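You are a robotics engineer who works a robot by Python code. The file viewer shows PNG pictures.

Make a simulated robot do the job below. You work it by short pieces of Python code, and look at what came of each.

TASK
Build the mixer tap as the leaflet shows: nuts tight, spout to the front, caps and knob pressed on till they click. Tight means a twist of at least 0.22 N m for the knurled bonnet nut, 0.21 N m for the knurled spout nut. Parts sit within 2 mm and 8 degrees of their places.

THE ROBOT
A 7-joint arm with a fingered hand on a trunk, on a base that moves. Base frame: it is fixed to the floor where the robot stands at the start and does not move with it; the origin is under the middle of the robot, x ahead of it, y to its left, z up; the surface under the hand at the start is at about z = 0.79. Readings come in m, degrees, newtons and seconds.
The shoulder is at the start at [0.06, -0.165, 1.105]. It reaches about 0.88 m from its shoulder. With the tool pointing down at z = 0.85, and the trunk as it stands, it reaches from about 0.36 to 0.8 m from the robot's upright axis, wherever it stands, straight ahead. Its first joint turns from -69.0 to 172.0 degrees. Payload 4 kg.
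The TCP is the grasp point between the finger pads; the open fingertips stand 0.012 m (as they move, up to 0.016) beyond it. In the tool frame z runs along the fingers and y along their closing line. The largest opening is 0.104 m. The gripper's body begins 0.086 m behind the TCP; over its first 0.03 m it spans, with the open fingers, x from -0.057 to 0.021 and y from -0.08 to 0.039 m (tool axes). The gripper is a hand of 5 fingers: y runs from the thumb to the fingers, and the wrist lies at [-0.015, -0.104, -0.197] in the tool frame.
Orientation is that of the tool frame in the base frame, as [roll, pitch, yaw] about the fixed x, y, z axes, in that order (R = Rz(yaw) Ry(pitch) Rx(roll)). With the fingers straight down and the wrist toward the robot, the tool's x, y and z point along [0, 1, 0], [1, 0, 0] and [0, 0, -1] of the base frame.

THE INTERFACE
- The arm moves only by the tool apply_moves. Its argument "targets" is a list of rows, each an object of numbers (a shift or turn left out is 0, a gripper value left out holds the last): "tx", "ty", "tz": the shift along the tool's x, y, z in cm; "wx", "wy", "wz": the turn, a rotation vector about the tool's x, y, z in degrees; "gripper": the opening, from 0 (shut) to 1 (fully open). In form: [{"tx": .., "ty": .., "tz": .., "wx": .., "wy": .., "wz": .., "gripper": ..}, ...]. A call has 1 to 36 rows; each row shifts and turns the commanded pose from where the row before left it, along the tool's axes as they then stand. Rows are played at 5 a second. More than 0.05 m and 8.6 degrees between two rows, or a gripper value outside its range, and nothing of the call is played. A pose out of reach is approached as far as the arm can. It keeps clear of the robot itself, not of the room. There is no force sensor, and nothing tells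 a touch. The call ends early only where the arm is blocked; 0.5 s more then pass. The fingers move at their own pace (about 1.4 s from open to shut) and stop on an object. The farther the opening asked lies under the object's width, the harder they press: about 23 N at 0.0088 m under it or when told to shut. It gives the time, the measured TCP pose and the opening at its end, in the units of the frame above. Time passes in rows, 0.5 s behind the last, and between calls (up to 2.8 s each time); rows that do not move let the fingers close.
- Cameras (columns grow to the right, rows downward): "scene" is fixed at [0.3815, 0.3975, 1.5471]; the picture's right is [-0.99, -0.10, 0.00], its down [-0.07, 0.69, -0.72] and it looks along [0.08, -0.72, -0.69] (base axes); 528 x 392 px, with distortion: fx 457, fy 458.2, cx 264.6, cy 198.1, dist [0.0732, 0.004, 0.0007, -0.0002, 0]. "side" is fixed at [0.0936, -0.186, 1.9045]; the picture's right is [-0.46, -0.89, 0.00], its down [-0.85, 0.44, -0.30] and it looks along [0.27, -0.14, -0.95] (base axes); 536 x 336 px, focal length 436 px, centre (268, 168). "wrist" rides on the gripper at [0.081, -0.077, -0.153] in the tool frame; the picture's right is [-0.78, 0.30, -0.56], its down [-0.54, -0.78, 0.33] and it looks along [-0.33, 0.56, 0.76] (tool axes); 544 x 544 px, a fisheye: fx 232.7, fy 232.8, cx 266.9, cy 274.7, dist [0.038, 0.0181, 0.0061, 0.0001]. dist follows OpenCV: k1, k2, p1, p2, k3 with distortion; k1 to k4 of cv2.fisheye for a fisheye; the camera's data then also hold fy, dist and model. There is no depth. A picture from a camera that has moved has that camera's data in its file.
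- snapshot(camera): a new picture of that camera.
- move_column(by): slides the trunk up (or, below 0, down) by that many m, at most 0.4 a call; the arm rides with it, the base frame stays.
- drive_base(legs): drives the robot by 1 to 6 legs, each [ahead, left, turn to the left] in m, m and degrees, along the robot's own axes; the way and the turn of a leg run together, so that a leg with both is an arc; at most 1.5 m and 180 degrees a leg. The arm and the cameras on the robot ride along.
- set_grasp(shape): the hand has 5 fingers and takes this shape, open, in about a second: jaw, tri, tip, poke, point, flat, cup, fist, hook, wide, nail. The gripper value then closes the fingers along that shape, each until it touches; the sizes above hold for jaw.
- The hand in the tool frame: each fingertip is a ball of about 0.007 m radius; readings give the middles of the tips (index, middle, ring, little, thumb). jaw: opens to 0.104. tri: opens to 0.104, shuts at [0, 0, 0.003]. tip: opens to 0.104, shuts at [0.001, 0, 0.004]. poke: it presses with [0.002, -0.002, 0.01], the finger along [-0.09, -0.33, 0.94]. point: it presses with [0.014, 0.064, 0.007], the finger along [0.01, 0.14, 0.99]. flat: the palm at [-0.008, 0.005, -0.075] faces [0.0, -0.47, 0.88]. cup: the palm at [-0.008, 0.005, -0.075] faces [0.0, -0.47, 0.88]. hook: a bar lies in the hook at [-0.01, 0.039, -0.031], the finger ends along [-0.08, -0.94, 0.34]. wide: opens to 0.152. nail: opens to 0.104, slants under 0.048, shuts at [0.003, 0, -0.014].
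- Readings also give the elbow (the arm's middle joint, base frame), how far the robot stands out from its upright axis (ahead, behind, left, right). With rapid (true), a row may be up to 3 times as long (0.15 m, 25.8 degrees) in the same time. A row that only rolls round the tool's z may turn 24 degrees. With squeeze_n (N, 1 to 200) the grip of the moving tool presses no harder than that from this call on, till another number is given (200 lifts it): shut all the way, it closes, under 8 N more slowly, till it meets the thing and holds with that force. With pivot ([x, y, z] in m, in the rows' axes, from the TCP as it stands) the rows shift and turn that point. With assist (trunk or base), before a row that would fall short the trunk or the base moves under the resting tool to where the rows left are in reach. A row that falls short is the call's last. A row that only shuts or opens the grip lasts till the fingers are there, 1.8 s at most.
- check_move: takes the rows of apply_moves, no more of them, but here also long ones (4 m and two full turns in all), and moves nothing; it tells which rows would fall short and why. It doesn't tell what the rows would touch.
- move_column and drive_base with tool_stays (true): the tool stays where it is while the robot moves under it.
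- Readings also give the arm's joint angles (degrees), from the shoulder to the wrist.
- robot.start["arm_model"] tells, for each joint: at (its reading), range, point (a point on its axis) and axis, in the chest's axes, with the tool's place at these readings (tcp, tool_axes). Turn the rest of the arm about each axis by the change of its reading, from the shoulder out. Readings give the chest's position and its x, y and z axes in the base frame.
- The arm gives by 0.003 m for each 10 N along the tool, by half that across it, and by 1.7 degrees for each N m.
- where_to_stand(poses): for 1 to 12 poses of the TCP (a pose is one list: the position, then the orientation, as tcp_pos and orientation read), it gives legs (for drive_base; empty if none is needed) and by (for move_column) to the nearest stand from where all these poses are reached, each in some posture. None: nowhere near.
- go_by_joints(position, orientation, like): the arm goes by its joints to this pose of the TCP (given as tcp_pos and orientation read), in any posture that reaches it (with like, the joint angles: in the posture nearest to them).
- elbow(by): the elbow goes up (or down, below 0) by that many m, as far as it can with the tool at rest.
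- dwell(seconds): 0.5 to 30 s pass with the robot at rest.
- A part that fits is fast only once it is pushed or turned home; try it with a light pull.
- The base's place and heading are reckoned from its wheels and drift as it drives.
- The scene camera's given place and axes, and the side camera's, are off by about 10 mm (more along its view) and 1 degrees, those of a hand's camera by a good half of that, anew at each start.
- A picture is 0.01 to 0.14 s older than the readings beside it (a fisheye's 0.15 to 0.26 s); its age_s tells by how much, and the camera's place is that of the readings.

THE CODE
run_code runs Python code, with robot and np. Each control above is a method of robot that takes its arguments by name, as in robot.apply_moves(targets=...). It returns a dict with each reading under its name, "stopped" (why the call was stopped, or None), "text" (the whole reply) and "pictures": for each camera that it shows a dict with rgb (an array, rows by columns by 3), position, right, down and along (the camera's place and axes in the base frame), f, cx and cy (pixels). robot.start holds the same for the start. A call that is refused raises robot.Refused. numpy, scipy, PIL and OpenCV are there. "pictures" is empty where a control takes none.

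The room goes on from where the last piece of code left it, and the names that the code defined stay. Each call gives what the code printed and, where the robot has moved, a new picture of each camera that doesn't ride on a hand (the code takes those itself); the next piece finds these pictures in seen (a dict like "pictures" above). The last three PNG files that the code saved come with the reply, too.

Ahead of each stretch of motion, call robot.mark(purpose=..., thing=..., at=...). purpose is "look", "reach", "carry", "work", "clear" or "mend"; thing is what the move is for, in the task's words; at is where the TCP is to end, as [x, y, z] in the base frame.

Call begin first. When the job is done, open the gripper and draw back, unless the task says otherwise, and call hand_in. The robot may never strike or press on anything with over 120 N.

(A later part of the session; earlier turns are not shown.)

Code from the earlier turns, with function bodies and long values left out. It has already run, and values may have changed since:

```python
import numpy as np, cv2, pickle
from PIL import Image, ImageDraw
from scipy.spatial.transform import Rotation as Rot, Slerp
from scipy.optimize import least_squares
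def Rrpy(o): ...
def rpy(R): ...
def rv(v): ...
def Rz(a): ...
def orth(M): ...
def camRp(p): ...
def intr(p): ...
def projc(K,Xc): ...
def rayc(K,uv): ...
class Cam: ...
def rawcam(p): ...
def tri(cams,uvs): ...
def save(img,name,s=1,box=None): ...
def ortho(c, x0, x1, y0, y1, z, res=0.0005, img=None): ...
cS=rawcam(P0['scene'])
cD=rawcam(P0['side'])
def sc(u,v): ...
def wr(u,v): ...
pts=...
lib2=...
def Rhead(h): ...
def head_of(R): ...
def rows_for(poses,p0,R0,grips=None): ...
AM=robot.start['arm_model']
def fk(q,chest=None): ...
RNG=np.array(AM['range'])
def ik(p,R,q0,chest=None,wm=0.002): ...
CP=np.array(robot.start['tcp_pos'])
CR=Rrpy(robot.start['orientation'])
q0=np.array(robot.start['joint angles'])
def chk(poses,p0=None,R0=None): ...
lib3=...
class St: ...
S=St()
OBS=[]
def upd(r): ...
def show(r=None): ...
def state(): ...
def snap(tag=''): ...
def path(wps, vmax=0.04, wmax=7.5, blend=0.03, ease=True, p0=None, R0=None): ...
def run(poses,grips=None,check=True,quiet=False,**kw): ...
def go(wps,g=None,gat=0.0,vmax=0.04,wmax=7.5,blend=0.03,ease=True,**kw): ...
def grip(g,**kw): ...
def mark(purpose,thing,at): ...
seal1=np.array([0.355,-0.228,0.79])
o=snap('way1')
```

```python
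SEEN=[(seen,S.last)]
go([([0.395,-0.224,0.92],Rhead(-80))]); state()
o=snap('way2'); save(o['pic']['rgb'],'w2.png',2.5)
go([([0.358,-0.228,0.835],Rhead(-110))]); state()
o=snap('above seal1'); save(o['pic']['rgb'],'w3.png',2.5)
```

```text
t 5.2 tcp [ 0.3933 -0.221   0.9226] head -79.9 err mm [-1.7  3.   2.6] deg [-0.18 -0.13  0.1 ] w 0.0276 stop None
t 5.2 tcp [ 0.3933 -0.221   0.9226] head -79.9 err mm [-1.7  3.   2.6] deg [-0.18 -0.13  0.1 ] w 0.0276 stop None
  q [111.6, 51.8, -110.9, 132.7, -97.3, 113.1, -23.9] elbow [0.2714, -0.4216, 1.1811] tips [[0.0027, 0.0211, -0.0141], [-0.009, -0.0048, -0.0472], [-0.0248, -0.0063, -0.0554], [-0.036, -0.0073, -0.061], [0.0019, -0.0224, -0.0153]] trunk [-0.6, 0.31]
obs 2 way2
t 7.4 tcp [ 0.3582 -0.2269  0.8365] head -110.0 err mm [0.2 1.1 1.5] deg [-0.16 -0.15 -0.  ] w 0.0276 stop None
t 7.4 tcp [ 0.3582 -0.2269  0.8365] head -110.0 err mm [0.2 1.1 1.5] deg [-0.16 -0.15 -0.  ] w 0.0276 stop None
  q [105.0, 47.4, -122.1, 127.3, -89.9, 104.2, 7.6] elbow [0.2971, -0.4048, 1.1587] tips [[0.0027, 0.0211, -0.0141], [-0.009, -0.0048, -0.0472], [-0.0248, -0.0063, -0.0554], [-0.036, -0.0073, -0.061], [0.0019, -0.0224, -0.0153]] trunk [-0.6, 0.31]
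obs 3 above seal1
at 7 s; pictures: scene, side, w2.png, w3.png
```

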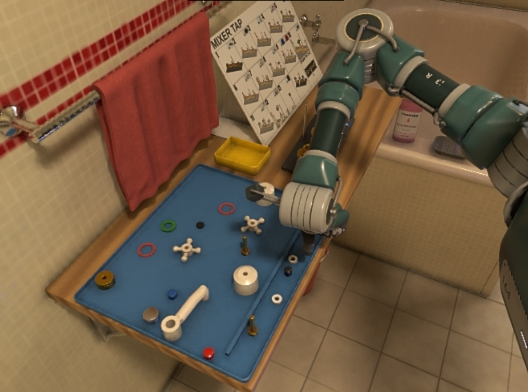

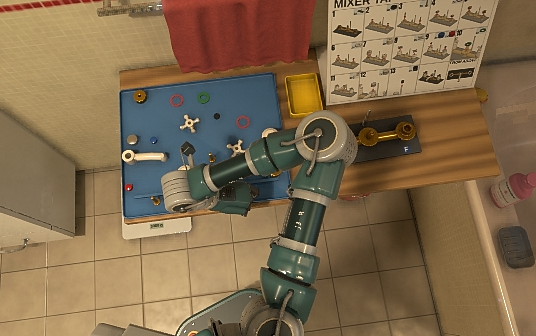

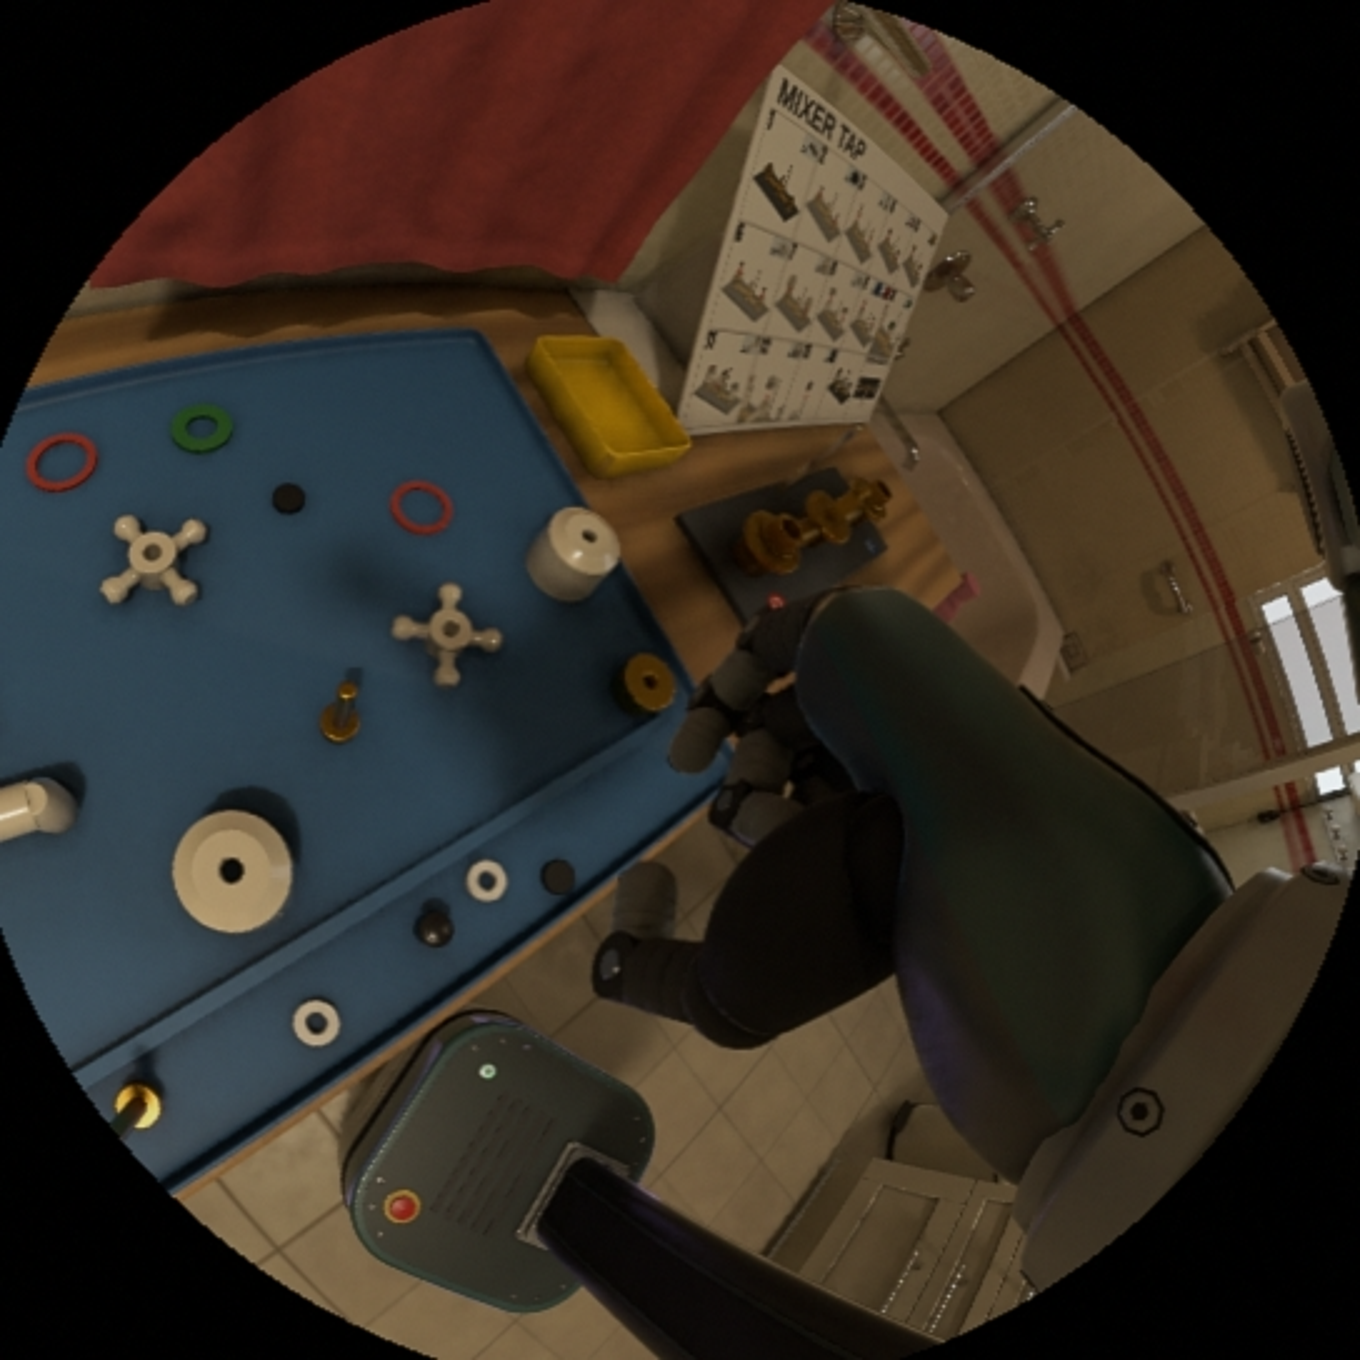

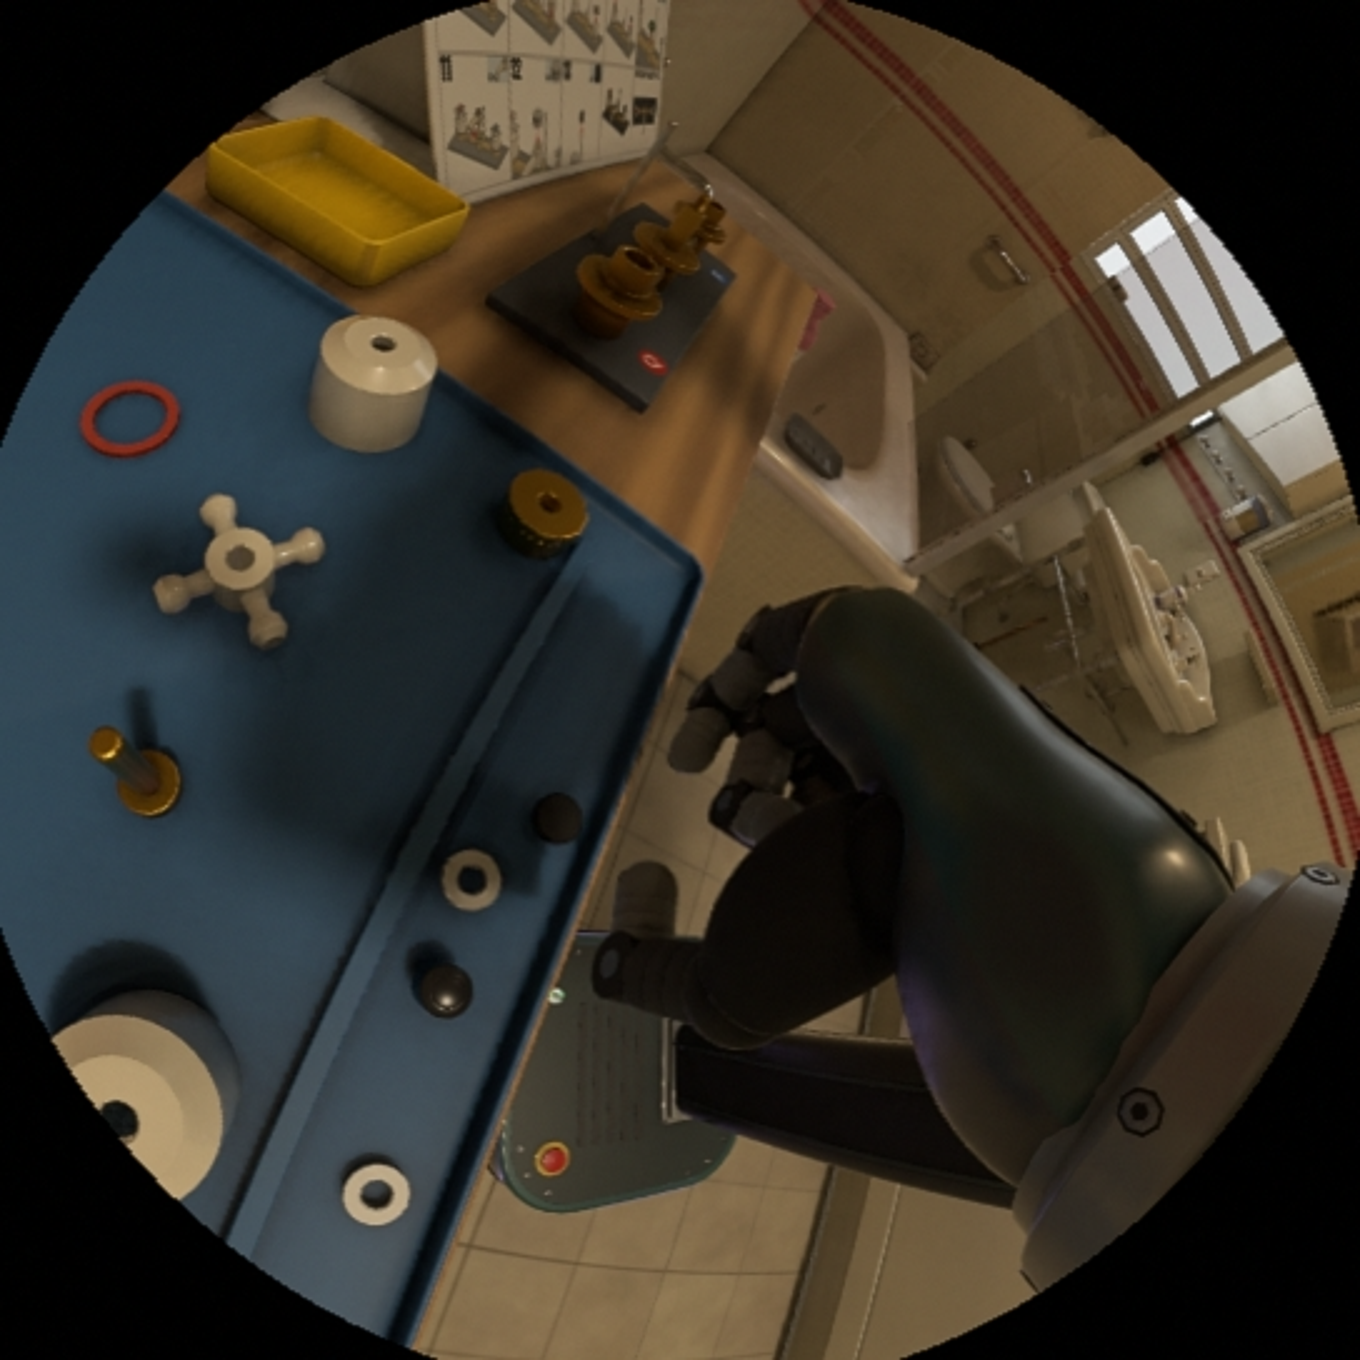

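```python
# nominal mount
Ms=[];ts=[]
for o in OBS:
    R,t=camRp(o['pic']); Ms.append(o['R'].T@R); ts.append(o['R'].T@(t-o['p'])); print(ts[-1],Rot.from_matrix(Ms[-1]).as_rotvec(degrees=True),o['pic']['age_s'])
man={0:{k:v[2] for k,v in pts.items() if v[2]},'S':{k:v[0] for k,v in pts.items() if v[0]},'D':{k:v[1] for k,v in pts.items() if v[1]}}
man[1]={k:wr(*v) for k,v in dict(nutA=(263,438),ring1=(377,512),green=(470,543),seal2=(496,624),ring2=(577,681),cross1=(394,605),cross2=(545,773),snut=(153,578),blue=(233,614),spout=(102,638),red=(53,781),shroud1=(317,817),wash1=(291,941),knob=(404,943),wash2=(459,942),seal1=(507,974)).items()}
man[2]={k:wr(*v) for k,v in dict(ring1=(62,462),green=(201,427),seal2=(289,498),ring2=(421,508),cross1=(151,552),cross2=(451,629),shroud2=(590,536),nutB=(650,682),shroud1=(232,870),wash2=(486,880),seal1=(559,876),knob=(434,928),wash1=(316,1023),hot=(791,526),F=(871,546),C=(776,602)).items()}
man[3]={k:wr(*v) for k,v in dict(ring2=(130,418),cross2=(240,557),shroud2=(383,344),nutB=(548,502),seal1=(557,818),wash2=(471,880),knob=(447,991),wash1=(376,1194),shroud1=(119,1119),hot=(638,260),C=(652,361),F=(719,275),rodtop=(675,124)).items()}
names=list(pts.keys())
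raw={i:rawcam(OBS[i]['pic']) for i in range(4)}; raw['S']=cS; raw['D']=cD
def corr(c,d): return Cam(c.K,c.R@rv(d[3:6]),c.p+c.R@d[:3],c.rgb)
X0=np.array([tri([raw[v] for v in man if n in man[v]],[man[v][n] for v in man if n in man[v]])[0] for n in names])
def unpack(x): return x[:6],x[6:12],x[12:18],x[18:].reshape(-1,3)
def res(x,pr=False):
    dw,ds,dd,X=unpack(x); out=[]
    for v in man:
        c=corr(raw[v],ds if v=='S' else dd if v=='D' else dw)
        e=np.array([c.proj(X[names.index(n)])[0]-man[v][n] for n in man[v]])
        if pr: print(v,'rms',np.sqrt((e**2).mean()).round(2),e.mean(0))
        out.append(e.ravel()/0.4)
    out+= [dw[:3]/0.005,dw[3:]/0.01,ds[:3]/0.012,ds[3:]/0.02,dd[:3]/0.012,dd[3:]/0.02]
    return np.concatenate(out)
s=least_squares(res,np.r_[np.zeros(18),X0.ravel()],loss='soft_l1',x_scale=0.001)
dw,ds,dd,X=unpack(s.x); res(s.x,True)
print('dw',dw[:3]*1000,np.degrees(dw[3:])); print('ds',ds[:3]*1000,np.degrees(ds[3:])); print('dd',dd[:3]*1000,np.degrees(dd[3:]))
for n,x in zip(names,X): print(n,x)
PT=dict(zip(names,X))
```

```text
[ 0.0819 -0.0774 -0.1529] [-38.6223  38.5938 143.5809] 0.244
[ 0.0821 -0.0772 -0.1522] [-38.6872  38.4132 143.5648] 0.251
[ 0.0814 -0.0751 -0.1518] [-38.7227  38.5517 143.6261] 0.25
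[ 0.0831 -0.0766 -0.1529] [-38.7004  38.5887 143.6503] 0.248
0 rms 0.28 [-0.1225 -0.0132]
S rms 0.22 [-0.0086  0.0273]
D rms 0.23 [-0.0066  0.0172]
1 rms 0.62 [0.6929 0.1366]
2 rms 2.34 [-2.1058 -0.9688]
3 rms 0.48 [0.357  0.1039]
dw [16.1276 -4.5446  9.3328] [ 2.1686 -1.5912 -2.5684]
ds [32.8944 -8.2565 20.4641] [-0.1208 -2.9494 -1.9988]
dd [17.2111 -2.155  -4.4157] [ 0.2064 -1.4144 -2.8864]
nutA [ 0.7469 -0.0982  0.8267]
nutB [ 0.4011 -0.353   0.8219]
wash1 [ 0.4174 -0.1114  0.8123]
wash2 [ 0.3992 -0.2086  0.8118]
seal1 [ 0.3722 -0.2347  0.8097]
seal2 [ 0.6094 -0.2715  0.8086]
red [0.5144 0.0149 0.8184]
blue [ 0.6125 -0.0889  0.8168]
shroud1 [ 0.4803 -0.1356  0.8427]
shroud2 [ 0.4804 -0.3531  0.8619]
cross1 [ 0.6158 -0.196   0.822 ]
cross2 [ 0.4956 -0.2832  0.8236]
spout [ 0.5881 -0.0154  0.8389]
ring1 [ 0.7001 -0.1881  0.8096]
ring2 [ 0.563  -0.3273  0.8124]
green [ 0.676  -0.2572  0.8115]
snut [ 0.6341 -0.0374  0.8231]
knob [ 0.4045 -0.1748  0.8195]
hot [ 0.4002 -0.5062  0.865 ]
cold [ 0.3518 -0.7069  0.8607]
rodtop [ 0.4193 -0.6201  0.9128]
C [ 0.3607 -0.5058  0.8124]
F [ 0.3114 -0.6954  0.814 ]
at 7 s; pictures: none, as the robot has not moved
```

```python
for i in range(3):
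    w=robot.snapshot(camera='wrist')['pictures']['wrist']
    R,t=camRp(w); R3,t3=camRp(OBS[3]['pic'])
    sh=cv2.phaseCorrelate(OBS[3]['pic']['rgb'][130:386,30:230,0].astype(np.float32),w['rgb'][130:386,30:230,0].astype(np.float32))
    print((t-t3)*1000,Rot.from_matrix(R@R3.T).as_rotvec(degrees=True),w['age_s'],sh)
    if i: print('diff',np.abs(w['rgb'].astype(int)-wl['rgb']).mean())
    wl=w
upd(robot.dwell(seconds=0.5)); state()
print(S.last['text'])
w=robot.snapshot(camera='wrist')['pictures']['wrist'];R,t=camRp(w)
print((t-t3)*1000,Rot.from_matrix(R@R3.T).as_rotvec(degrees=True),w['age_s'])
```

```text
[0. 0. 0.] [0. 0. 0.] 0.248 ((0.017580747091102467, -0.021921367535014724), 0.9893758679926395)
[0. 0. 0.] [0. 0. 0.] 0.248 ((0.016055360645310657, -0.017682356227908258), 0.9861846052110195)
diff 1.103642904772203
[0. 0. 0.] [0. 0. 0.] 0.248 ((0.012764992594526348, -0.017356207499886978), 0.9907294622063637)
diff 4.262350643382353
t 7.9 tcp [ 0.3581 -0.2269  0.8364] head -110.0 err mm [0.1 1.1 1.4] deg [-0.13 -0.06 -0.  ] w 0.0276 stop None
  q [105.0, 47.4, -122.1, 127.3, -89.9, 104.2, 7.6] elbow [0.2971, -0.4048, 1.1587] tips [[0.0027, 0.0211, -0.0141], [-0.009, -0.0048, -0.0472], [-0.0248, -0.0063, -0.0554], [-0.036, -0.0073, -0.061], [0.0019, -0.0224, -0.0153]] trunk [-0.6, 0.31]
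t: 7.9
tcp_pos: [0.3581, -0.2269, 0.8364]
orientation: [179.9, -0.1, -20.0]
width: 0.0276
shape: nail
fingertips: [[0.0027, 0.0211, -0.0141], [-0.009, -0.0048, -0.0472], [-0.0248, -0.0063, -0.0554], [-0.036, -0.0073, -0.061], [0.0019, -0.0224, -0.0153]]
joint angles: [105.0, 47.4, -122.1, 127.3, -89.9, 104.2, 7.6]
elbow: [0.2971, -0.4048, 1.1587]
trunk travel left (down, up): [-0.6, 0.31]
robot x, y, heading: [-0.005, 0.0013, 0.3]
stands out: [0.429, 0.24, 0.24, 0.483]
chest position: [0.0032, -0.0028, 1.1072]
chest axes: [[1.0, 0.0, -0.0022], [0.0, 1.0, 0.0027], [0.0022, -0.0027, 1.0]]
[ 0.   0.  -0.1] [-0.0024  0.0211  0.003 ] 0.224
at 8 s; pictures: scene, side
```

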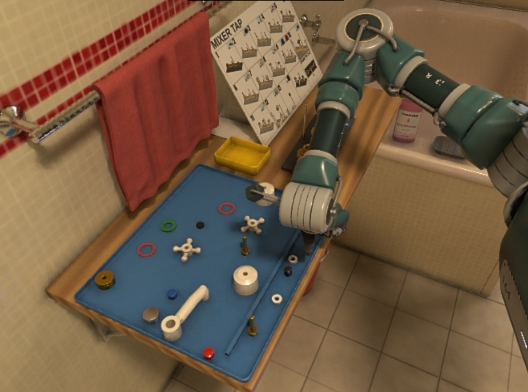

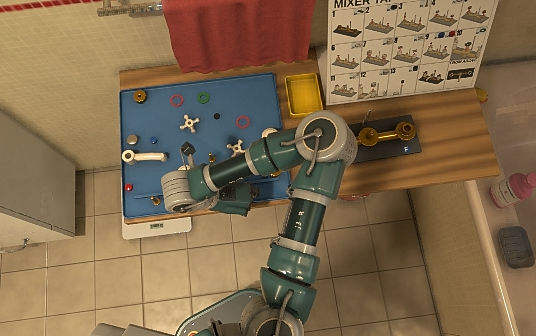

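```python
for box in [(130,386,30,230),(330,500,100,230),(60,200,80,300)]:
    a,b,c,d=box
    print(cv2.phaseCorrelate(OBS[3]['pic']['rgb'][a:b,c:d,0].astype(np.float32),w['rgb'][a:b,c:d,0].astype(np.float32)))
o=snap('above seal1 rest')
for o in OBS:
    R,t=camRp(o['pic']); print(o['cR'].T@(t-o['cp']),Rot.from_matrix(o['cR'].T@R).as_rotvec(degrees=True), '| read',o['R'].T@(t-o['p']), '| fk',(fk(o['q'])[0]-o['cp'])*1000)
print(SEEN[0][1]['text'])
print(OBS[0]['pic'].keys())
```

```text
((0.6808879018489193, 0.7809809954354421), 0.9498933005332947)
((1.5779453274591475, 1.1208774010822253), 0.8852520570637268)
((1.138037348791812, 0.2684952678992687), 0.9746213060543861)
obs 4 above seal1 rest
[ 0.0819 -0.0774 -0.1529] [-38.6223  38.5938 143.5809] | read [ 0.0819 -0.0774 -0.1529] | fk [-2.8441  3.4818  1.7381]
[ 0.0826 -0.0789 -0.1531] [-38.6518  38.5609 143.6885] | read [ 0.0821 -0.0772 -0.1522] | fk [-2.8791  5.0791  0.8336]
[ 0.0798 -0.079  -0.1543] [-38.6231  38.8642 143.5497] | read [ 0.0814 -0.0751 -0.1518] | fk [-3.3935  4.4561  3.7117]
[ 0.0824 -0.078  -0.1546] [-38.494   38.7897 143.7325] | read [ 0.0831 -0.0766 -0.1529] | fk [-0.8459  4.0317  0.8958]
[ 0.0824 -0.078  -0.1545] [-38.5189  38.7958 143.7186] | read [ 0.0829 -0.0766 -0.1531] | fk [-0.8459  4.0317  0.8958]
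t: 3.4
tcp_pos: [0.4392, -0.2185, 1.0209]
orientation: [179.9, -0.1, 49.9]
width: 0.0276
shape: nail
fingertips: [[0.0027, 0.0211, -0.0141], [-0.009, -0.0048, -0.0472], [-0.0248, -0.0063, -0.0554], [-0.036, -0.0073, -0.061], [0.0019, -0.0224, -0.0153]]
joint angles: [96.8, 60.1, -73.5, 131.5, -110.1, 115.9, -79.3]
elbow: [0.2406, -0.4501, 1.1334]
joints allow a turn about the tool's z of: [270.0, -70.0]
trunk travel left (down, up): [-0.6, 0.31]
robot x, y, heading: [-0.005, 0.0013, 0.3]
stands out: [0.493, 0.24, 0.24, 0.522]
chest position: [0.0018, -0.0043, 1.1069]
chest axes: [[1.0, 0.0, -0.0019], [0.0, 1.0, 0.003], [0.0019, -0.003, 1.0]]
dict_keys(['position', 'right', 'down', 'along', 'f', 'cx', 'cy', 'fy', 'dist', 'model', 'age_s', 'rgb'])
at 8 s; pictures: none, as the robot has not moved
```

```python
MR=Rot.from_matrix([o['R'].T@camRp(o['pic'])[0] for o in OBS]).mean().as_matrix()
Mt=np.array([0.0815,-0.077,-0.153])
KW=intr(OBS[0]['pic'])
print(MR.T, Mt)
# points in the rest view = points of view 3 tracked by LK
g=lambda im: cv2.cvtColor(im,cv2.COLOR_RGB2GRAY)
p3=np.array(list(man[3].values()),np.float32)
p4,st,er=cv2.calcOpticalFlowPyrLK(g(OBS[3]['pic']['rgb']),g(OBS[4]['pic']['rgb']),p3,None,winSize=(15,15),maxLevel=1)
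print((p4-p3).T)
man[4]=dict(zip(man[3].keys(),p4.astype(float)))
raw[4]=rawcam(OBS[4]['pic'])
o=OBS[4]
c=Cam(KW,MR,Mt,o['pic']['rgb'])
def overlay(img,curves,name,box,s,cols=None,dots=None):
    im=Image.fromarray(img).crop(box); im=im.resize((int(im.width*s),int(im.height*s)),Image.BICUBIC); d=ImageDraw.Draw(im)
    f=lambda uv:[((u-box[0]+.5)*s-.5,(v-box[1]+.5)*s-.5) for u,v in uv]
    for i,cv in enumerate(curves):
        col=(cols[i] if cols else (0,255,0))
        for x,y in f(cv): d.ellipse([x-1,y-1,x+1,y+1],fill=col)
    if dots is not None:
        for x,y in f(dots): d.ellipse([x-1.5,y-1.5,x+1.5,y+1.5],fill=(255,0,255))
    if name: im.save(name)
    return im
def ballc(c,X,r,n=40):
    d=X-c.p; D=np.linalg.norm(d); d=d/D; a=np.cross(d,[0.3,0.2,1]); a/=np.linalg.norm(a); b=np.cross(d,a); t=np.linspace(0,2*np.pi,n,endpoint=False)
    return c.proj(X+r*(np.outer(np.cos(t),a)+np.outer(np.sin(t),b)))
def gam(img,g=0.6,k=1.0): return np.clip(255*(img/255.*k)**g,0,255).astype(np.uint8)
overlay(gam(OBS[1]['pic']['rgb']),[ballc(c,t,0.007) for t in o['tips']],'a.png',(200,240,360,430),7)
overlay(gam(o['pic']['rgb']),[ballc(c,t,0.007) for t in o['tips']],'b.png',(160,240,360,430),7)
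overlay(gam(OBS[0]['pic']['rgb']),[ballc(c,t,0.007) for t in OBS[0]['tips']],'c.png',(200,230,360,440),6);
```

```text
[[-0.776   0.2951 -0.5574]
 [-0.5346 -0.7767  0.333 ]
 [-0.3347  0.5564  0.7605]] [ 0.0815 -0.077  -0.153 ]
[[0.9926 0.7002 0.721  0.7465 0.5764 1.0034 1.2267 1.25   1.1669 0.6758 0.5326 0.4209 0.4172]
 [0.6477 0.98   0.3426 0.6229 0.756  1.0262 1.4064 1.5422 2.1344 0.2923 0.3206 0.2592 0.0988]]
at 8 s; pictures: a.png, b.png, c.png
```

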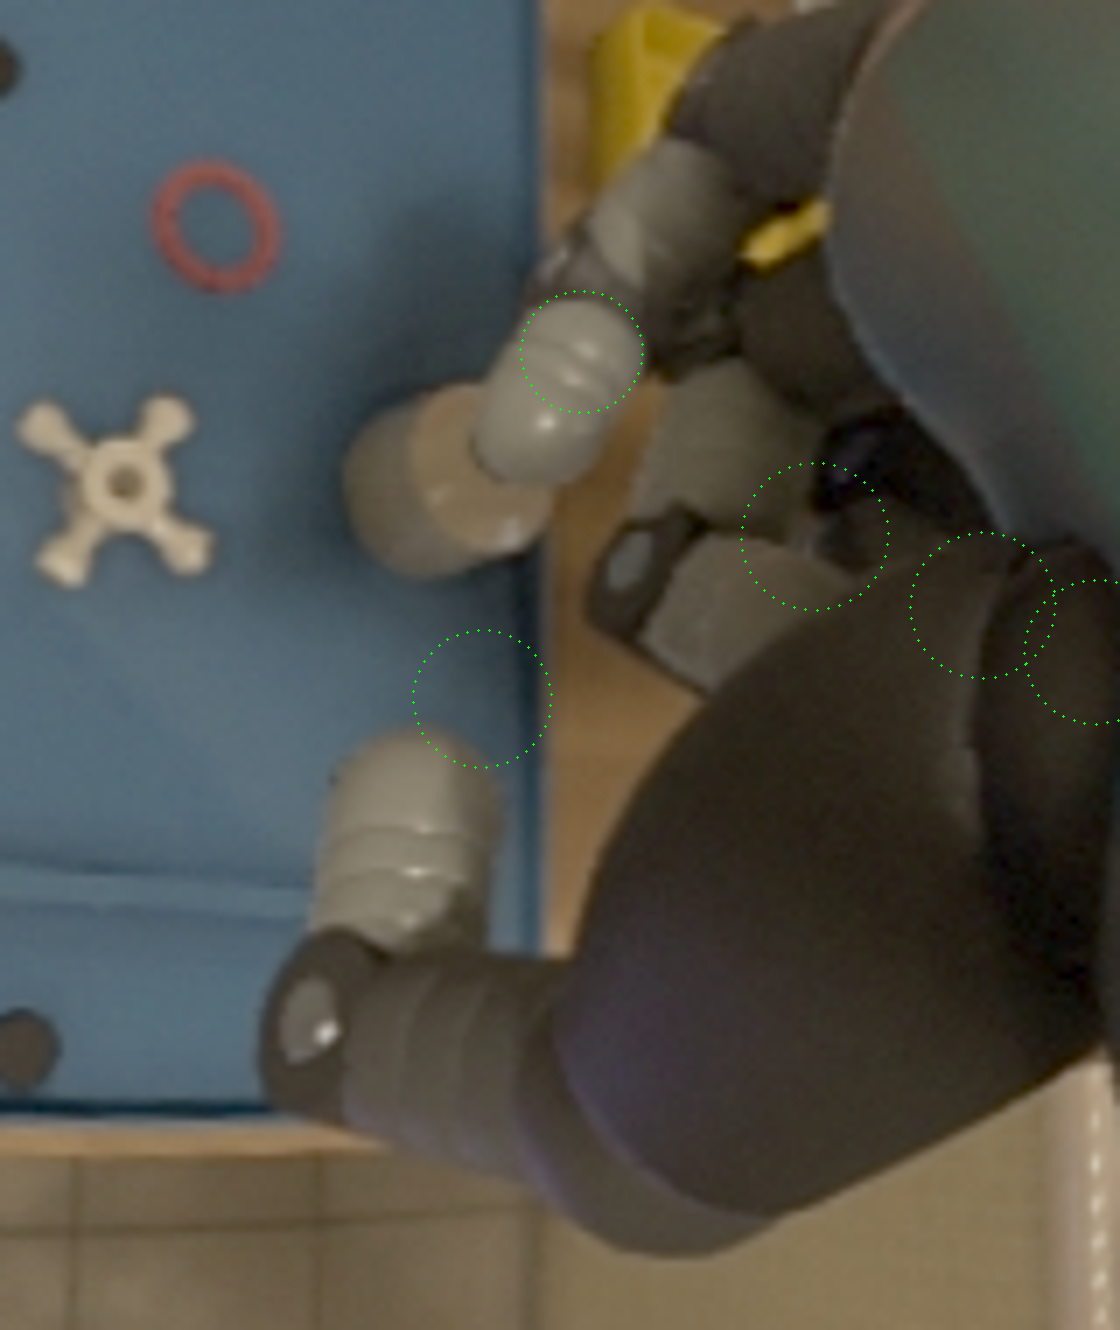

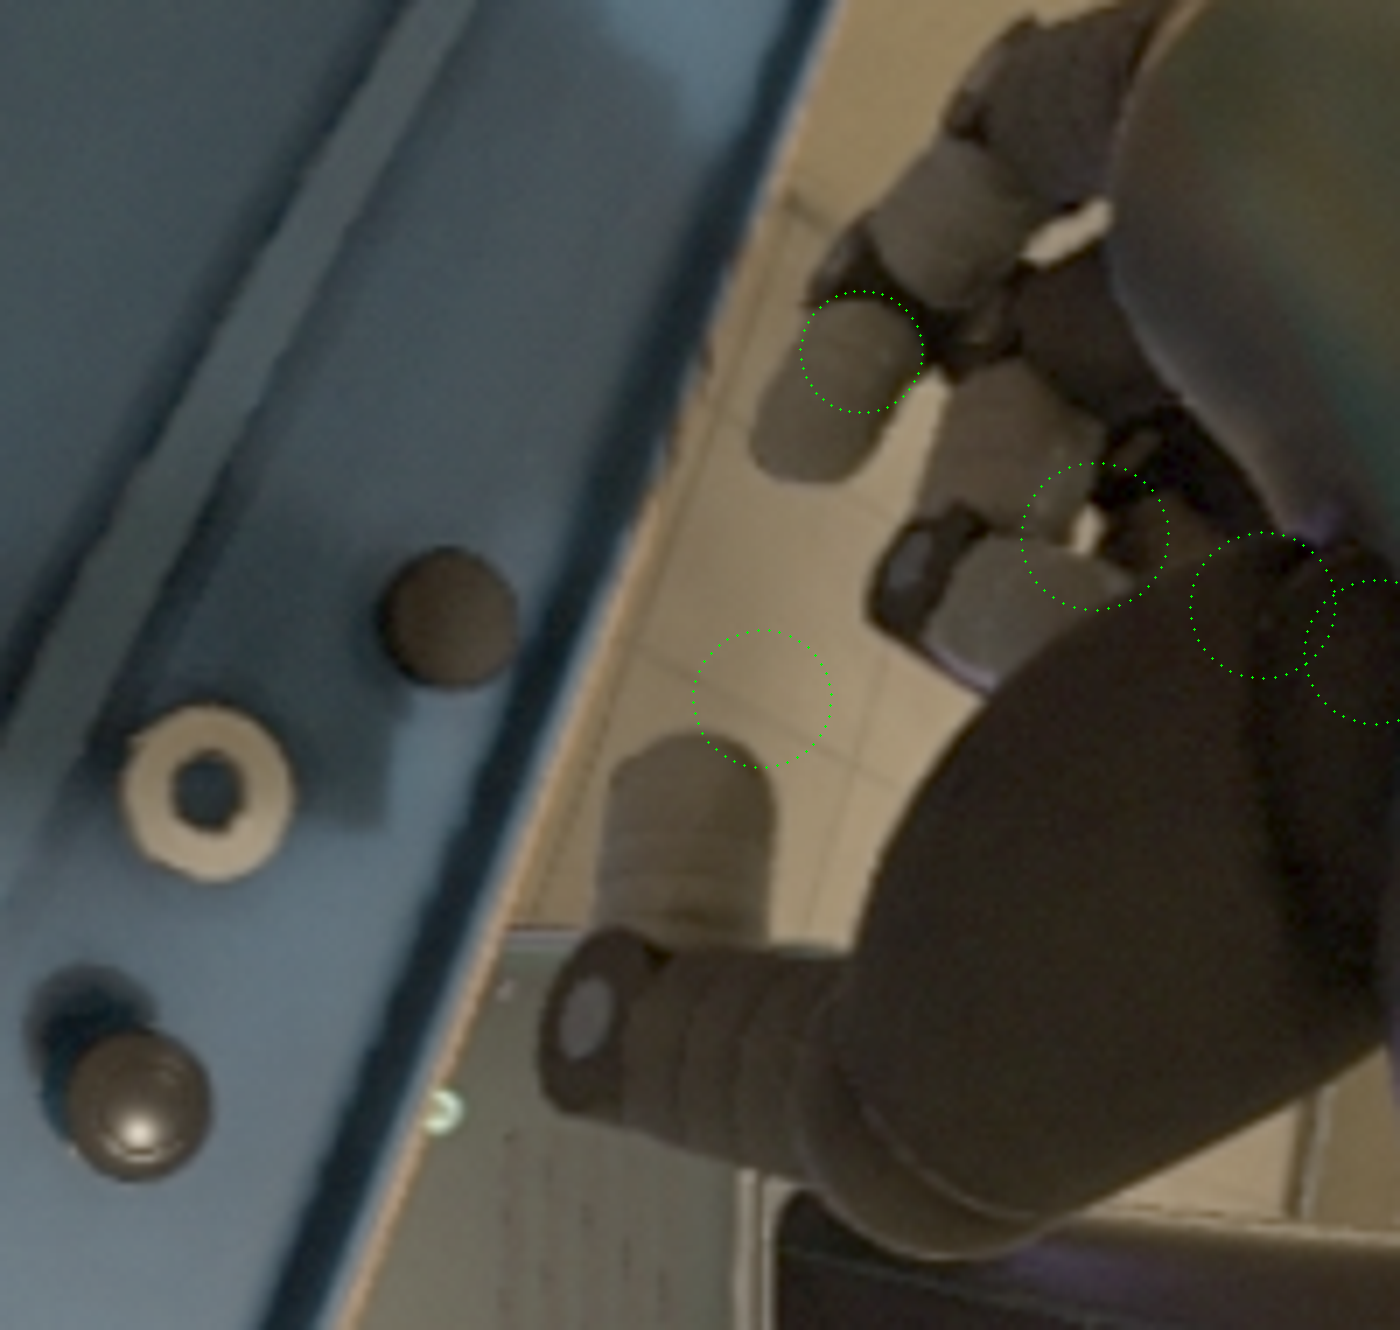

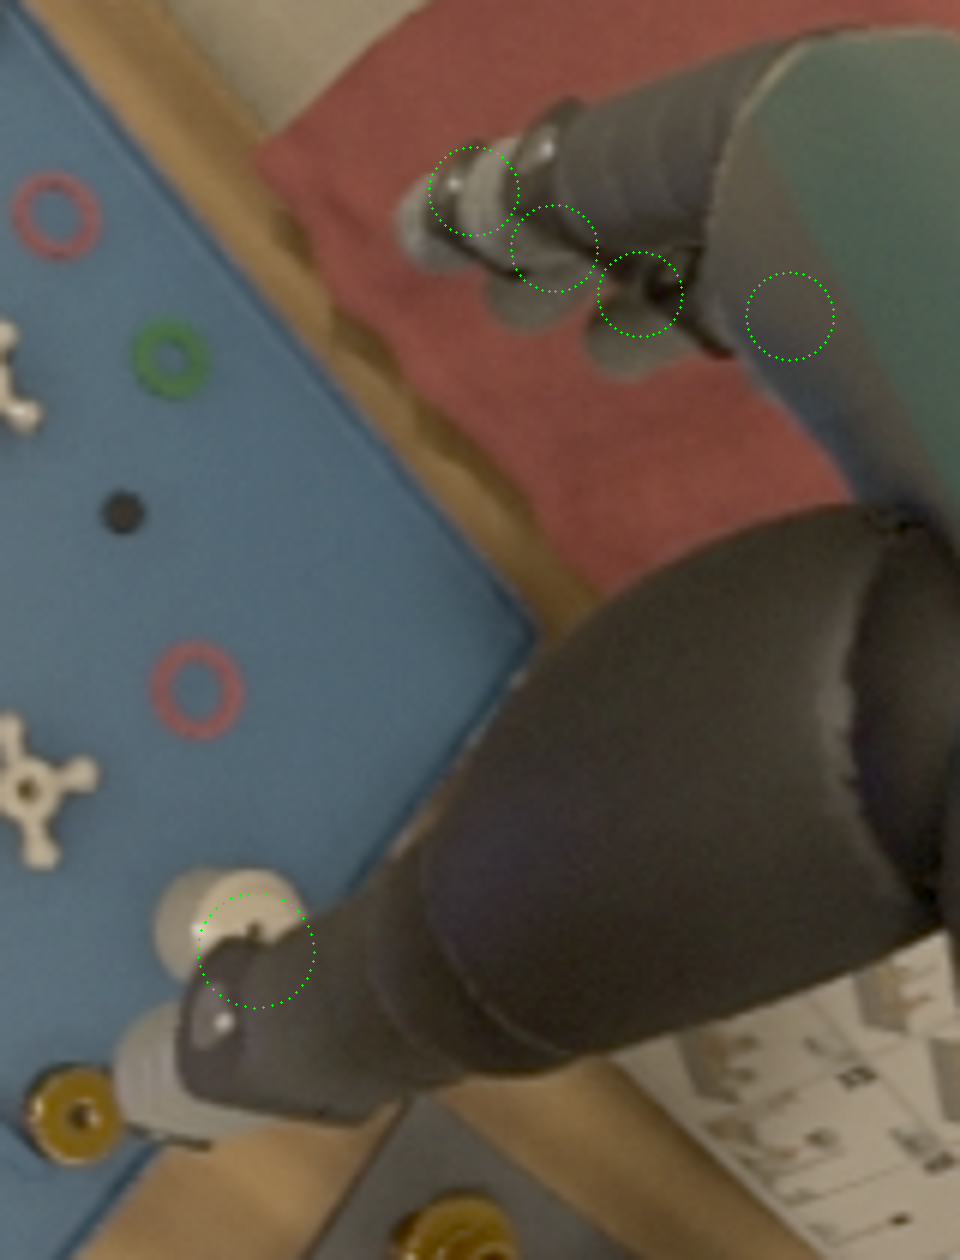

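```python
tipobs=[(OBS[1]['tips'][0],(276.4,299.6)),(OBS[1]['tips'][4],(258.9,356.0)),(OBS[0]['tips'][0],(272.9,267.1)),(OBS[0]['tips'][1],(287.6,276.8)),(OBS[0]['tips'][2],(304.3,285.4)),(OBS[0]['tips'][4],(229.6,407.6))]
views=[0,1,2,4]
sig={0:(0.001,0.002),4:(0.001,0.002),1:(0.004,0.015),2:(0.005,0.02)}
def unpack(x): return x[:6],x[6:12],x[12:18],x[18:18+6*len(views)].reshape(-1,6),x[18+6*len(views):].reshape(-1,3)
def wcam(o,dw,dv):
    R=rv(dv[3:])@o['R']; p=o['p']+dv[:3]
    return corr(Cam(KW,R@MR,p+R@Mt,o['pic']['rgb']),dw)
def res(x,pr=False):
    dw,ds,dd,dv,X=unpack(x); out=[]
    for v in ['S','D']+views:
        c=corr(raw[v],ds) if v=='S' else corr(raw[v],dd) if v=='D' else wcam(OBS[v],dw,dv[views.index(v)])
        e=np.array([c.proj(X[names.index(n)])[0]-man[v][n] for n in man[v]])
        if pr: print(v,'rms',np.sqrt((e**2).mean()).round(2),e.mean(0))
        out.append(e.ravel()/0.3)
    ct=corr(Cam(KW,MR,Mt),dw)
    e=np.array([ct.proj(a)[0]-b for a,b in tipobs]); out.append(e.ravel()/0.7)
    if pr: print('tips',e.T)
    for i,v in enumerate(views): out+=[dv[i,:3]/sig[v][0],dv[i,3:]/sig[v][1]]
    out+= [dw[:3]/0.006,dw[3:]/0.01,ds[:3]/0.012,ds[3:]/0.02,dd[:3]/0.012,dd[3:]/0.02]
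    return np.concatenate(out)
s=least_squares(res,np.r_[np.zeros(18+6*len(views)),X0.ravel()],loss='soft_l1',f_scale=2,x_scale=0.001)
dw,ds,dd,dv,X=unpack(s.x); res(s.x,True)
print('dw',dw[:3]*1000,np.degrees(dw[3:]),'tool',MR@dw[:3]*1000); print('ds',ds[:3]*1000,np.degrees(ds[3:])); print('dd',dd[:3]*1000,np.degrees(dd[3:]))
for v,d in zip(views,dv): print(v,d[:3]*1000,np.degrees(d[3:]))
for n,x in zip(names,X): print(n,x)
PT=dict(zip(names,X))
C=np.linalg.inv(s.jac.T@s.jac); print(np.sqrt(np.diag(C))[:6]*1000)
```

```text
S rms 0.14 [-0.0017  0.0024]
D rms 0.25 [-0.0243  0.0124]
0 rms 0.26 [ 0.027  -0.0025]
1 rms 0.17 [-0.0005  0.0081]
2 rms 0.3 [0.0117 0.0319]
4 rms 0.24 [-0.0178  0.0095]
tips [[-0.1781  0.1125  0.132   0.2002 -0.8346  0.4543]
 [-0.3011 -0.4754 -0.102   0.4914  0.2155  0.1793]]
dw [ 6.2032 -4.6251 18.684 ] [ 0.325  -0.1211 -0.2825] tool [-8.594  15.8192  9.2118]
ds [-1.1795  1.8936 24.4687] [-0.0167 -0.5432  0.0561]
dd [-3.0061  4.6943 -1.321 ] [-0.0194 -0.1793  0.154 ]
0 [-0.348  -0.0088  0.2761] [0.023  0.0021 0.0486]
1 [ 0.5556 -1.3542 -0.9648] [0.0911 0.1597 0.0406]
2 [ 1.9413 -0.4839  2.739 ] [-0.0062  0.1082  1.0776]
4 [ 0.2375  0.1541 -0.2281] [-0.0236  0.0296 -0.0565]
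nutA [ 0.7549 -0.1174  0.8099]
nutB [ 0.3923 -0.353   0.8081]
wash1 [ 0.422  -0.111   0.7989]
wash2 [ 0.3986 -0.208   0.7982]
seal1 [ 0.37   -0.2328  0.7961]
seal2 [ 0.6061 -0.2823  0.7961]
red [0.5271 0.0095 0.8021]
blue [ 0.6198 -0.1003  0.8006]
shroud1 [ 0.4842 -0.1389  0.8285]
shroud2 [ 0.4756 -0.3818  0.8286]
cross1 [ 0.6162 -0.2056  0.8098]
cross2 [ 0.4912 -0.2888  0.8084]
spout [ 0.5995 -0.025   0.8227]
ring1 [ 0.7012 -0.2029  0.7957]
ring2 [ 0.5576 -0.3392  0.794 ]
green [ 0.6739 -0.2721  0.7977]
snut [ 0.6446 -0.0499  0.8065]
knob [ 0.4058 -0.174   0.806 ]
hot [ 0.3835 -0.5122  0.8488]
cold [ 0.3225 -0.7062  0.8485]
rodtop [ 0.3957 -0.6234  0.8995]
C [ 0.3433 -0.5045  0.7991]
F [ 0.2826 -0.693   0.8006]
[0.5562 0.6224 0.8244 3.1136 3.0243 3.3245]
at 8 s; pictures: none, as the robot has not moved
```

```python
lib4 = r'''
from scipy.ndimage import map_coordinates, gaussian_filter1d
def samp(img,uv):
    sh=uv.shape[:-1]; u=uv.reshape(-1,2).astype(np.float32)
    n=len(u); pad=(-n)%1000; u=np.r_[u,np.zeros((pad,2),np.float32)].reshape(-1,1000,2)
    out=np.stack([map_coordinates(img[...,k],[u[...,1],u[...,0]],order=3,mode='nearest',prefilter=False) for k in range(3)],-1)
    return out.reshape(-1,3)[:n].reshape(*sh,3)
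_pf={}
from scipy.ndimage import spline_filter
def pref(rgb):
    k=id(rgb)
    if k not in _pf:
        if len(_pf)>30: _pf.clear()
        f=(rgb/255.)**1.0
        _pf[k]=(rgb,np.stack([spline_filter(f[...,i],order=3) for i in range(3)],-1))
    return _pf[k][1]
def edges(rgb,uv,nrm,win=2.0,pol=None,sig=None):
    # search along image normals; pol = colour weights (signed, outward) or None
    t=np.arange(-win-1,win+1.001,0.125)
    pr=samp(pref(rgb),uv[:,None,:]+t[None,:,None]*nrm[:,None,:])
    g=gaussian_filter1d(pr,2.5,axis=1,order=1)*8
    m=np.linalg.norm(g,axis=2) if pol is None else g@np.asarray(pol,float)
    w=np.exp(-0.5*(t/(sig or win*0.9))**2)
    ok=np.zeros(m.shape,bool); ok[:,1:-1]=(m[:,1:-1]>m[:,:-2])&(m[:,1:-1]>=m[:,2:]); ok&=(np.abs(t)<=win)[None]
    sc_=np.where(ok,m*w,-1); i=sc_.argmax(1); r=np.arange(len(uv)); good=sc_[r,i]>0
    i=np.clip(i,1,len(t)-2); a,b,c=m[r,i-1],m[r,i],m[r,i+1]
    d=t[i]+0.125*np.clip(0.5*(a-c)/(a-2*b+c-1e-12),-1,1)
    return d,b*good
def circ(c,r,ang=None,n=60):
    a=np.linspace(0,2*np.pi,n,endpoint=False) if ang is None else ang
    return np.asarray(c)+r*np.stack([np.cos(a),np.sin(a),0*a],1)
def normals(cam,c,r,a):
    uv=cam.proj(circ(c,r,a)); tg=cam.proj(circ(c,r,a+1e-3))-uv; out=cam.proj(circ(c,r*1.01,a))-uv
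    n=np.stack([tg[:,1],-tg[:,0]],1); n/=np.linalg.norm(n,axis=1)[:,None]; n*=np.sign((n*out).sum(1))[:,None]
    return uv,n
def vang(cam,c): return np.arctan2(cam.p[1]-c[1],cam.p[0]-c[0])   # direction toward the camera
def fitc(cam,c,r,h=0,arcs=None,rel=False,pol=None,win=2.0,fixr=False,thr=0.015,mask=None,it=4,n=72,hole=False):
    # circle (or silhouette of a short cylinder of height h about c) at fixed height; arcs in degrees (rel: from the camera's side)
    c=np.array(c,float); a=np.linspace(0,2*np.pi,n,endpoint=False)
    if arcs is not None:
        a=np.concatenate([np.radians(np.arange(lo,hi+1e-6,360/n)) for lo,hi in arcs])+(vang(cam,c) if rel else 0)
    near=np.cos(a-vang(cam,c))>0
    dz=np.where(near,-h/2,h/2)*(-1 if hole else 1)
    def mod(c,r,da=0): return cam.proj(circ(c,r,a+da)+np.outer(dz,[0,0,1]))
    for k in range(it):
        uv=mod(c,r); tg=mod(c,r,1e-3)-uv; out=mod(c,r*1.01)-uv
        nr=np.stack([tg[:,1],-tg[:,0]],1); nr/=np.linalg.norm(nr,axis=1)[:,None]; nr*=np.sign((nr*out).sum(1))[:,None]
        d,m=edges(cam.rgb,uv,nr,win if k<2 else min(win,1.2),pol); E=uv+d[:,None]*nr
        ok=m>thr
        if mask is not None: ok&=~mask[np.clip(E[:,1].round().astype(int),0,mask.shape[0]-1),np.clip(E[:,0].round().astype(int),0,mask.shape[1]-1)]
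        if ok.sum()<6: return None
        f=lambda x:((mod(c+[x[0]*1e-3,x[1]*1e-3,0],r+(0 if fixr else x[2]*1e-3))-E)*nr).sum(1)[ok]
        s=least_squares(f,np.zeros(3),loss='cauchy',f_scale=0.3)
        c=c+[s.x[0]*1e-3,s.x[1]*1e-3,0]; r=r+(0 if fixr else s.x[2]*1e-3)
    inl=np.abs(s.fun)<0.6
    return dict(c=c,r=r,uv=cam.proj(c)[0],E=E[ok],curve=mod(c,r),rms=float(np.sqrt(np.mean(s.fun[inl]**2))) if inl.any() else 9,frac=float(inl.sum()/len(a)))
def overlay(img,curves,name,box,s,cols=None,dots=None):
    box=tuple(int(b) for b in box)
    im=Image.fromarray(img).crop(box); im=im.resize((int(im.width*s),int(im.height*s)),Image.BICUBIC); d=ImageDraw.Draw(im)
    f=lambda uv:[((u-box[0]+.5)*s-.5,(v-box[1]+.5)*s-.5) for u,v in uv]
    for i,cv in enumerate(curves):
        col=(cols[i] if cols else (0,255,0))
        for x,y in f(cv): d.ellipse([x-1,y-1,x+1,y+1],fill=col)
    if dots is not None:
        for x,y in f(dots): d.ellipse([x-1,y-1,x+1,y+1],fill=(255,0,255))
    if name: im.save(name)
    return im
def gam(img,g=0.6,k=1.0): return np.clip(255*np.clip(img/255.*k,0,1)**g,0,255).astype(np.uint8)
def around(uv,hw): return (int(uv[0]-hw),int(uv[1]-hw),int(uv[0]-hw)+2*hw,int(uv[1]-hw)+2*hw)
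def sheet(ims,name,cols):
    w=max(i.width for i in ims); h=max(i.height for i in ims); rows=(len(ims)+cols-1)//cols
    S_=Image.new('RGB',(w*cols,h*rows))
    for k,i in enumerate(ims): S_.paste(i,((k%cols)*w,(k//cols)*h))
    S_.save(name)
def corr(c,d): return Cam(c.K,c.R@rv(d[3:6]),c.p+c.R@d[:3],c.rgb)
'''
open('lib4.py','w').write(lib4); exec(lib4)
cams={v:wcam(OBS[v],dw,dv[views.index(v)]) for v in views}; cams['S']=corr(cS,ds); cams['D']=corr(cD,dd)
# circle features: radius, height of the silhouette, hole?
FC=dict(wash1=(0.009,0.003,False),wash2=(0.009,0.003,False),seal1=(0.008,0.004,False),seal2=(0.008,0.004,False),ring1=(0.017,0.002,False),ring2=(0.017,0.002,False),green=(0.016,0.003,False),
 nutA=(0.004,0,True),nutB=(0.004,0,True),shroud1=(0.004,0,True),shroud2=(0.004,0,True),cross1=(0.0045,0,True),cross2=(0.0045,0,True),spout=(0.008,0,True),C=(0.009,0,False),red=(0.009,0.004,False),blue=(0.009,0.004,False))
MEAS={}; ims=[]
for v in [0,1,2,4,'S','D']:
    MEAS[v]={}; line=[]
    for n,(r,h,hole) in FC.items():
        if n not in man[v]: continue
        c0=cams[v].onz(man[v][n],PT[n][2])[0]
        f=fitc(cams[v],c0,r,h,win=1.5,hole=hole)
        if f is None: continue
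        line.append('%s %.1f(%.2f,%.1f)'%(n,f['r']*1000,f['rms'],f['frac']))
        if f['frac']>0.75 and np.linalg.norm(f['uv']-man[v][n])<1.2: MEAS[v][n]=f['uv']
        if v in(2,4): ims.append(overlay(gam(cams[v].rgb),[f['curve']],None,around(f['uv'],24),5))
    print(v,' '.join(line))
sheet(ims,'a.png',6)
```

```text
0 wash1 9.5(0.09,1.0) wash2 9.5(0.13,1.0) seal1 8.9(0.12,1.0) seal2 8.4(0.12,1.0) ring1 19.0(0.08,1.0) ring2 18.8(0.08,1.0) green 17.1(0.19,0.9) nutA 3.6(0.07,1.0) nutB 4.0(0.20,1.0) shroud1 4.2(0.10,1.0) cross1 4.2(0.12,1.0) cross2 4.3(0.11,1.0) spout 8.3(0.09,1.0) C 6.2(0.10,1.0) red 8.2(0.26,0.9) blue 10.0(0.23,1.0)
1 wash1 9.4(0.08,1.0) wash2 9.3(0.11,1.0) seal1 8.8(0.17,1.0) seal2 8.6(0.12,1.0) ring1 18.3(0.17,1.0) ring2 18.4(0.13,1.0) green 16.8(0.22,1.0) nutA 3.7(0.19,1.0) shroud1 4.5(0.12,1.0) cross1 4.2(0.10,1.0) cross2 4.6(0.18,1.0) spout 8.5(0.11,1.0) red 8.5(0.22,1.0) blue 10.0(0.13,0.9)
2 wash1 9.2(0.13,1.0) wash2 9.2(0.14,1.0) seal1 8.8(0.16,0.9) seal2 8.7(0.10,1.0) ring1 17.3(0.20,1.0) ring2 18.2(0.17,1.0) green 15.6(0.23,0.9) nutB 4.3(0.20,1.0) shroud1 4.6(0.13,1.0) shroud2 4.2(0.17,1.0) cross1 4.4(0.07,1.0) cross2 4.5(0.22,1.0) C 6.5(0.28,0.9)
4 wash1 8.9(0.27,1.0) wash2 9.2(0.23,0.9) seal1 8.8(0.21,0.9) ring2 17.4(0.20,0.9) nutB 4.6(0.25,1.0) shroud1 4.7(0.16,0.6) shroud2 4.7(0.17,1.0) cross2 4.6(0.14,1.0) C 6.6(0.23,0.8)
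S wash1 8.9(0.17,1.0) wash2 8.7(0.15,1.0) seal1 8.6(0.17,1.0) seal2 8.7(0.08,1.0) ring1 18.5(0.12,1.0) ring2 18.9(0.16,1.0) green 17.1(0.23,1.0) nutA 3.9(0.10,1.0) nutB 3.6(0.21,1.0) shroud1 4.3(0.09,1.0) shroud2 3.9(0.16,1.0) cross1 4.1(0.07,1.0) cross2 4.1(0.14,1.0) spout 8.3(0.07,1.0) C 6.7(0.23,1.0) red 7.9(0.17,1.0) blue 7.8(0.18,1.0)
D wash1 9.1(0.11,1.0) wash2 9.2(0.16,1.0) seal1 9.0(0.12,0.9) nutA 3.4(0.20,1.0) nutB 3.8(0.13,1.0) shroud1 4.2(0.12,1.0) cross2 4.4(0.07,1.0) spout 8.2(0.10,1.0) red 8.5(0.27,0.9) blue 9.7(0.12,0.9)
at 8 s; pictures: a.png
```

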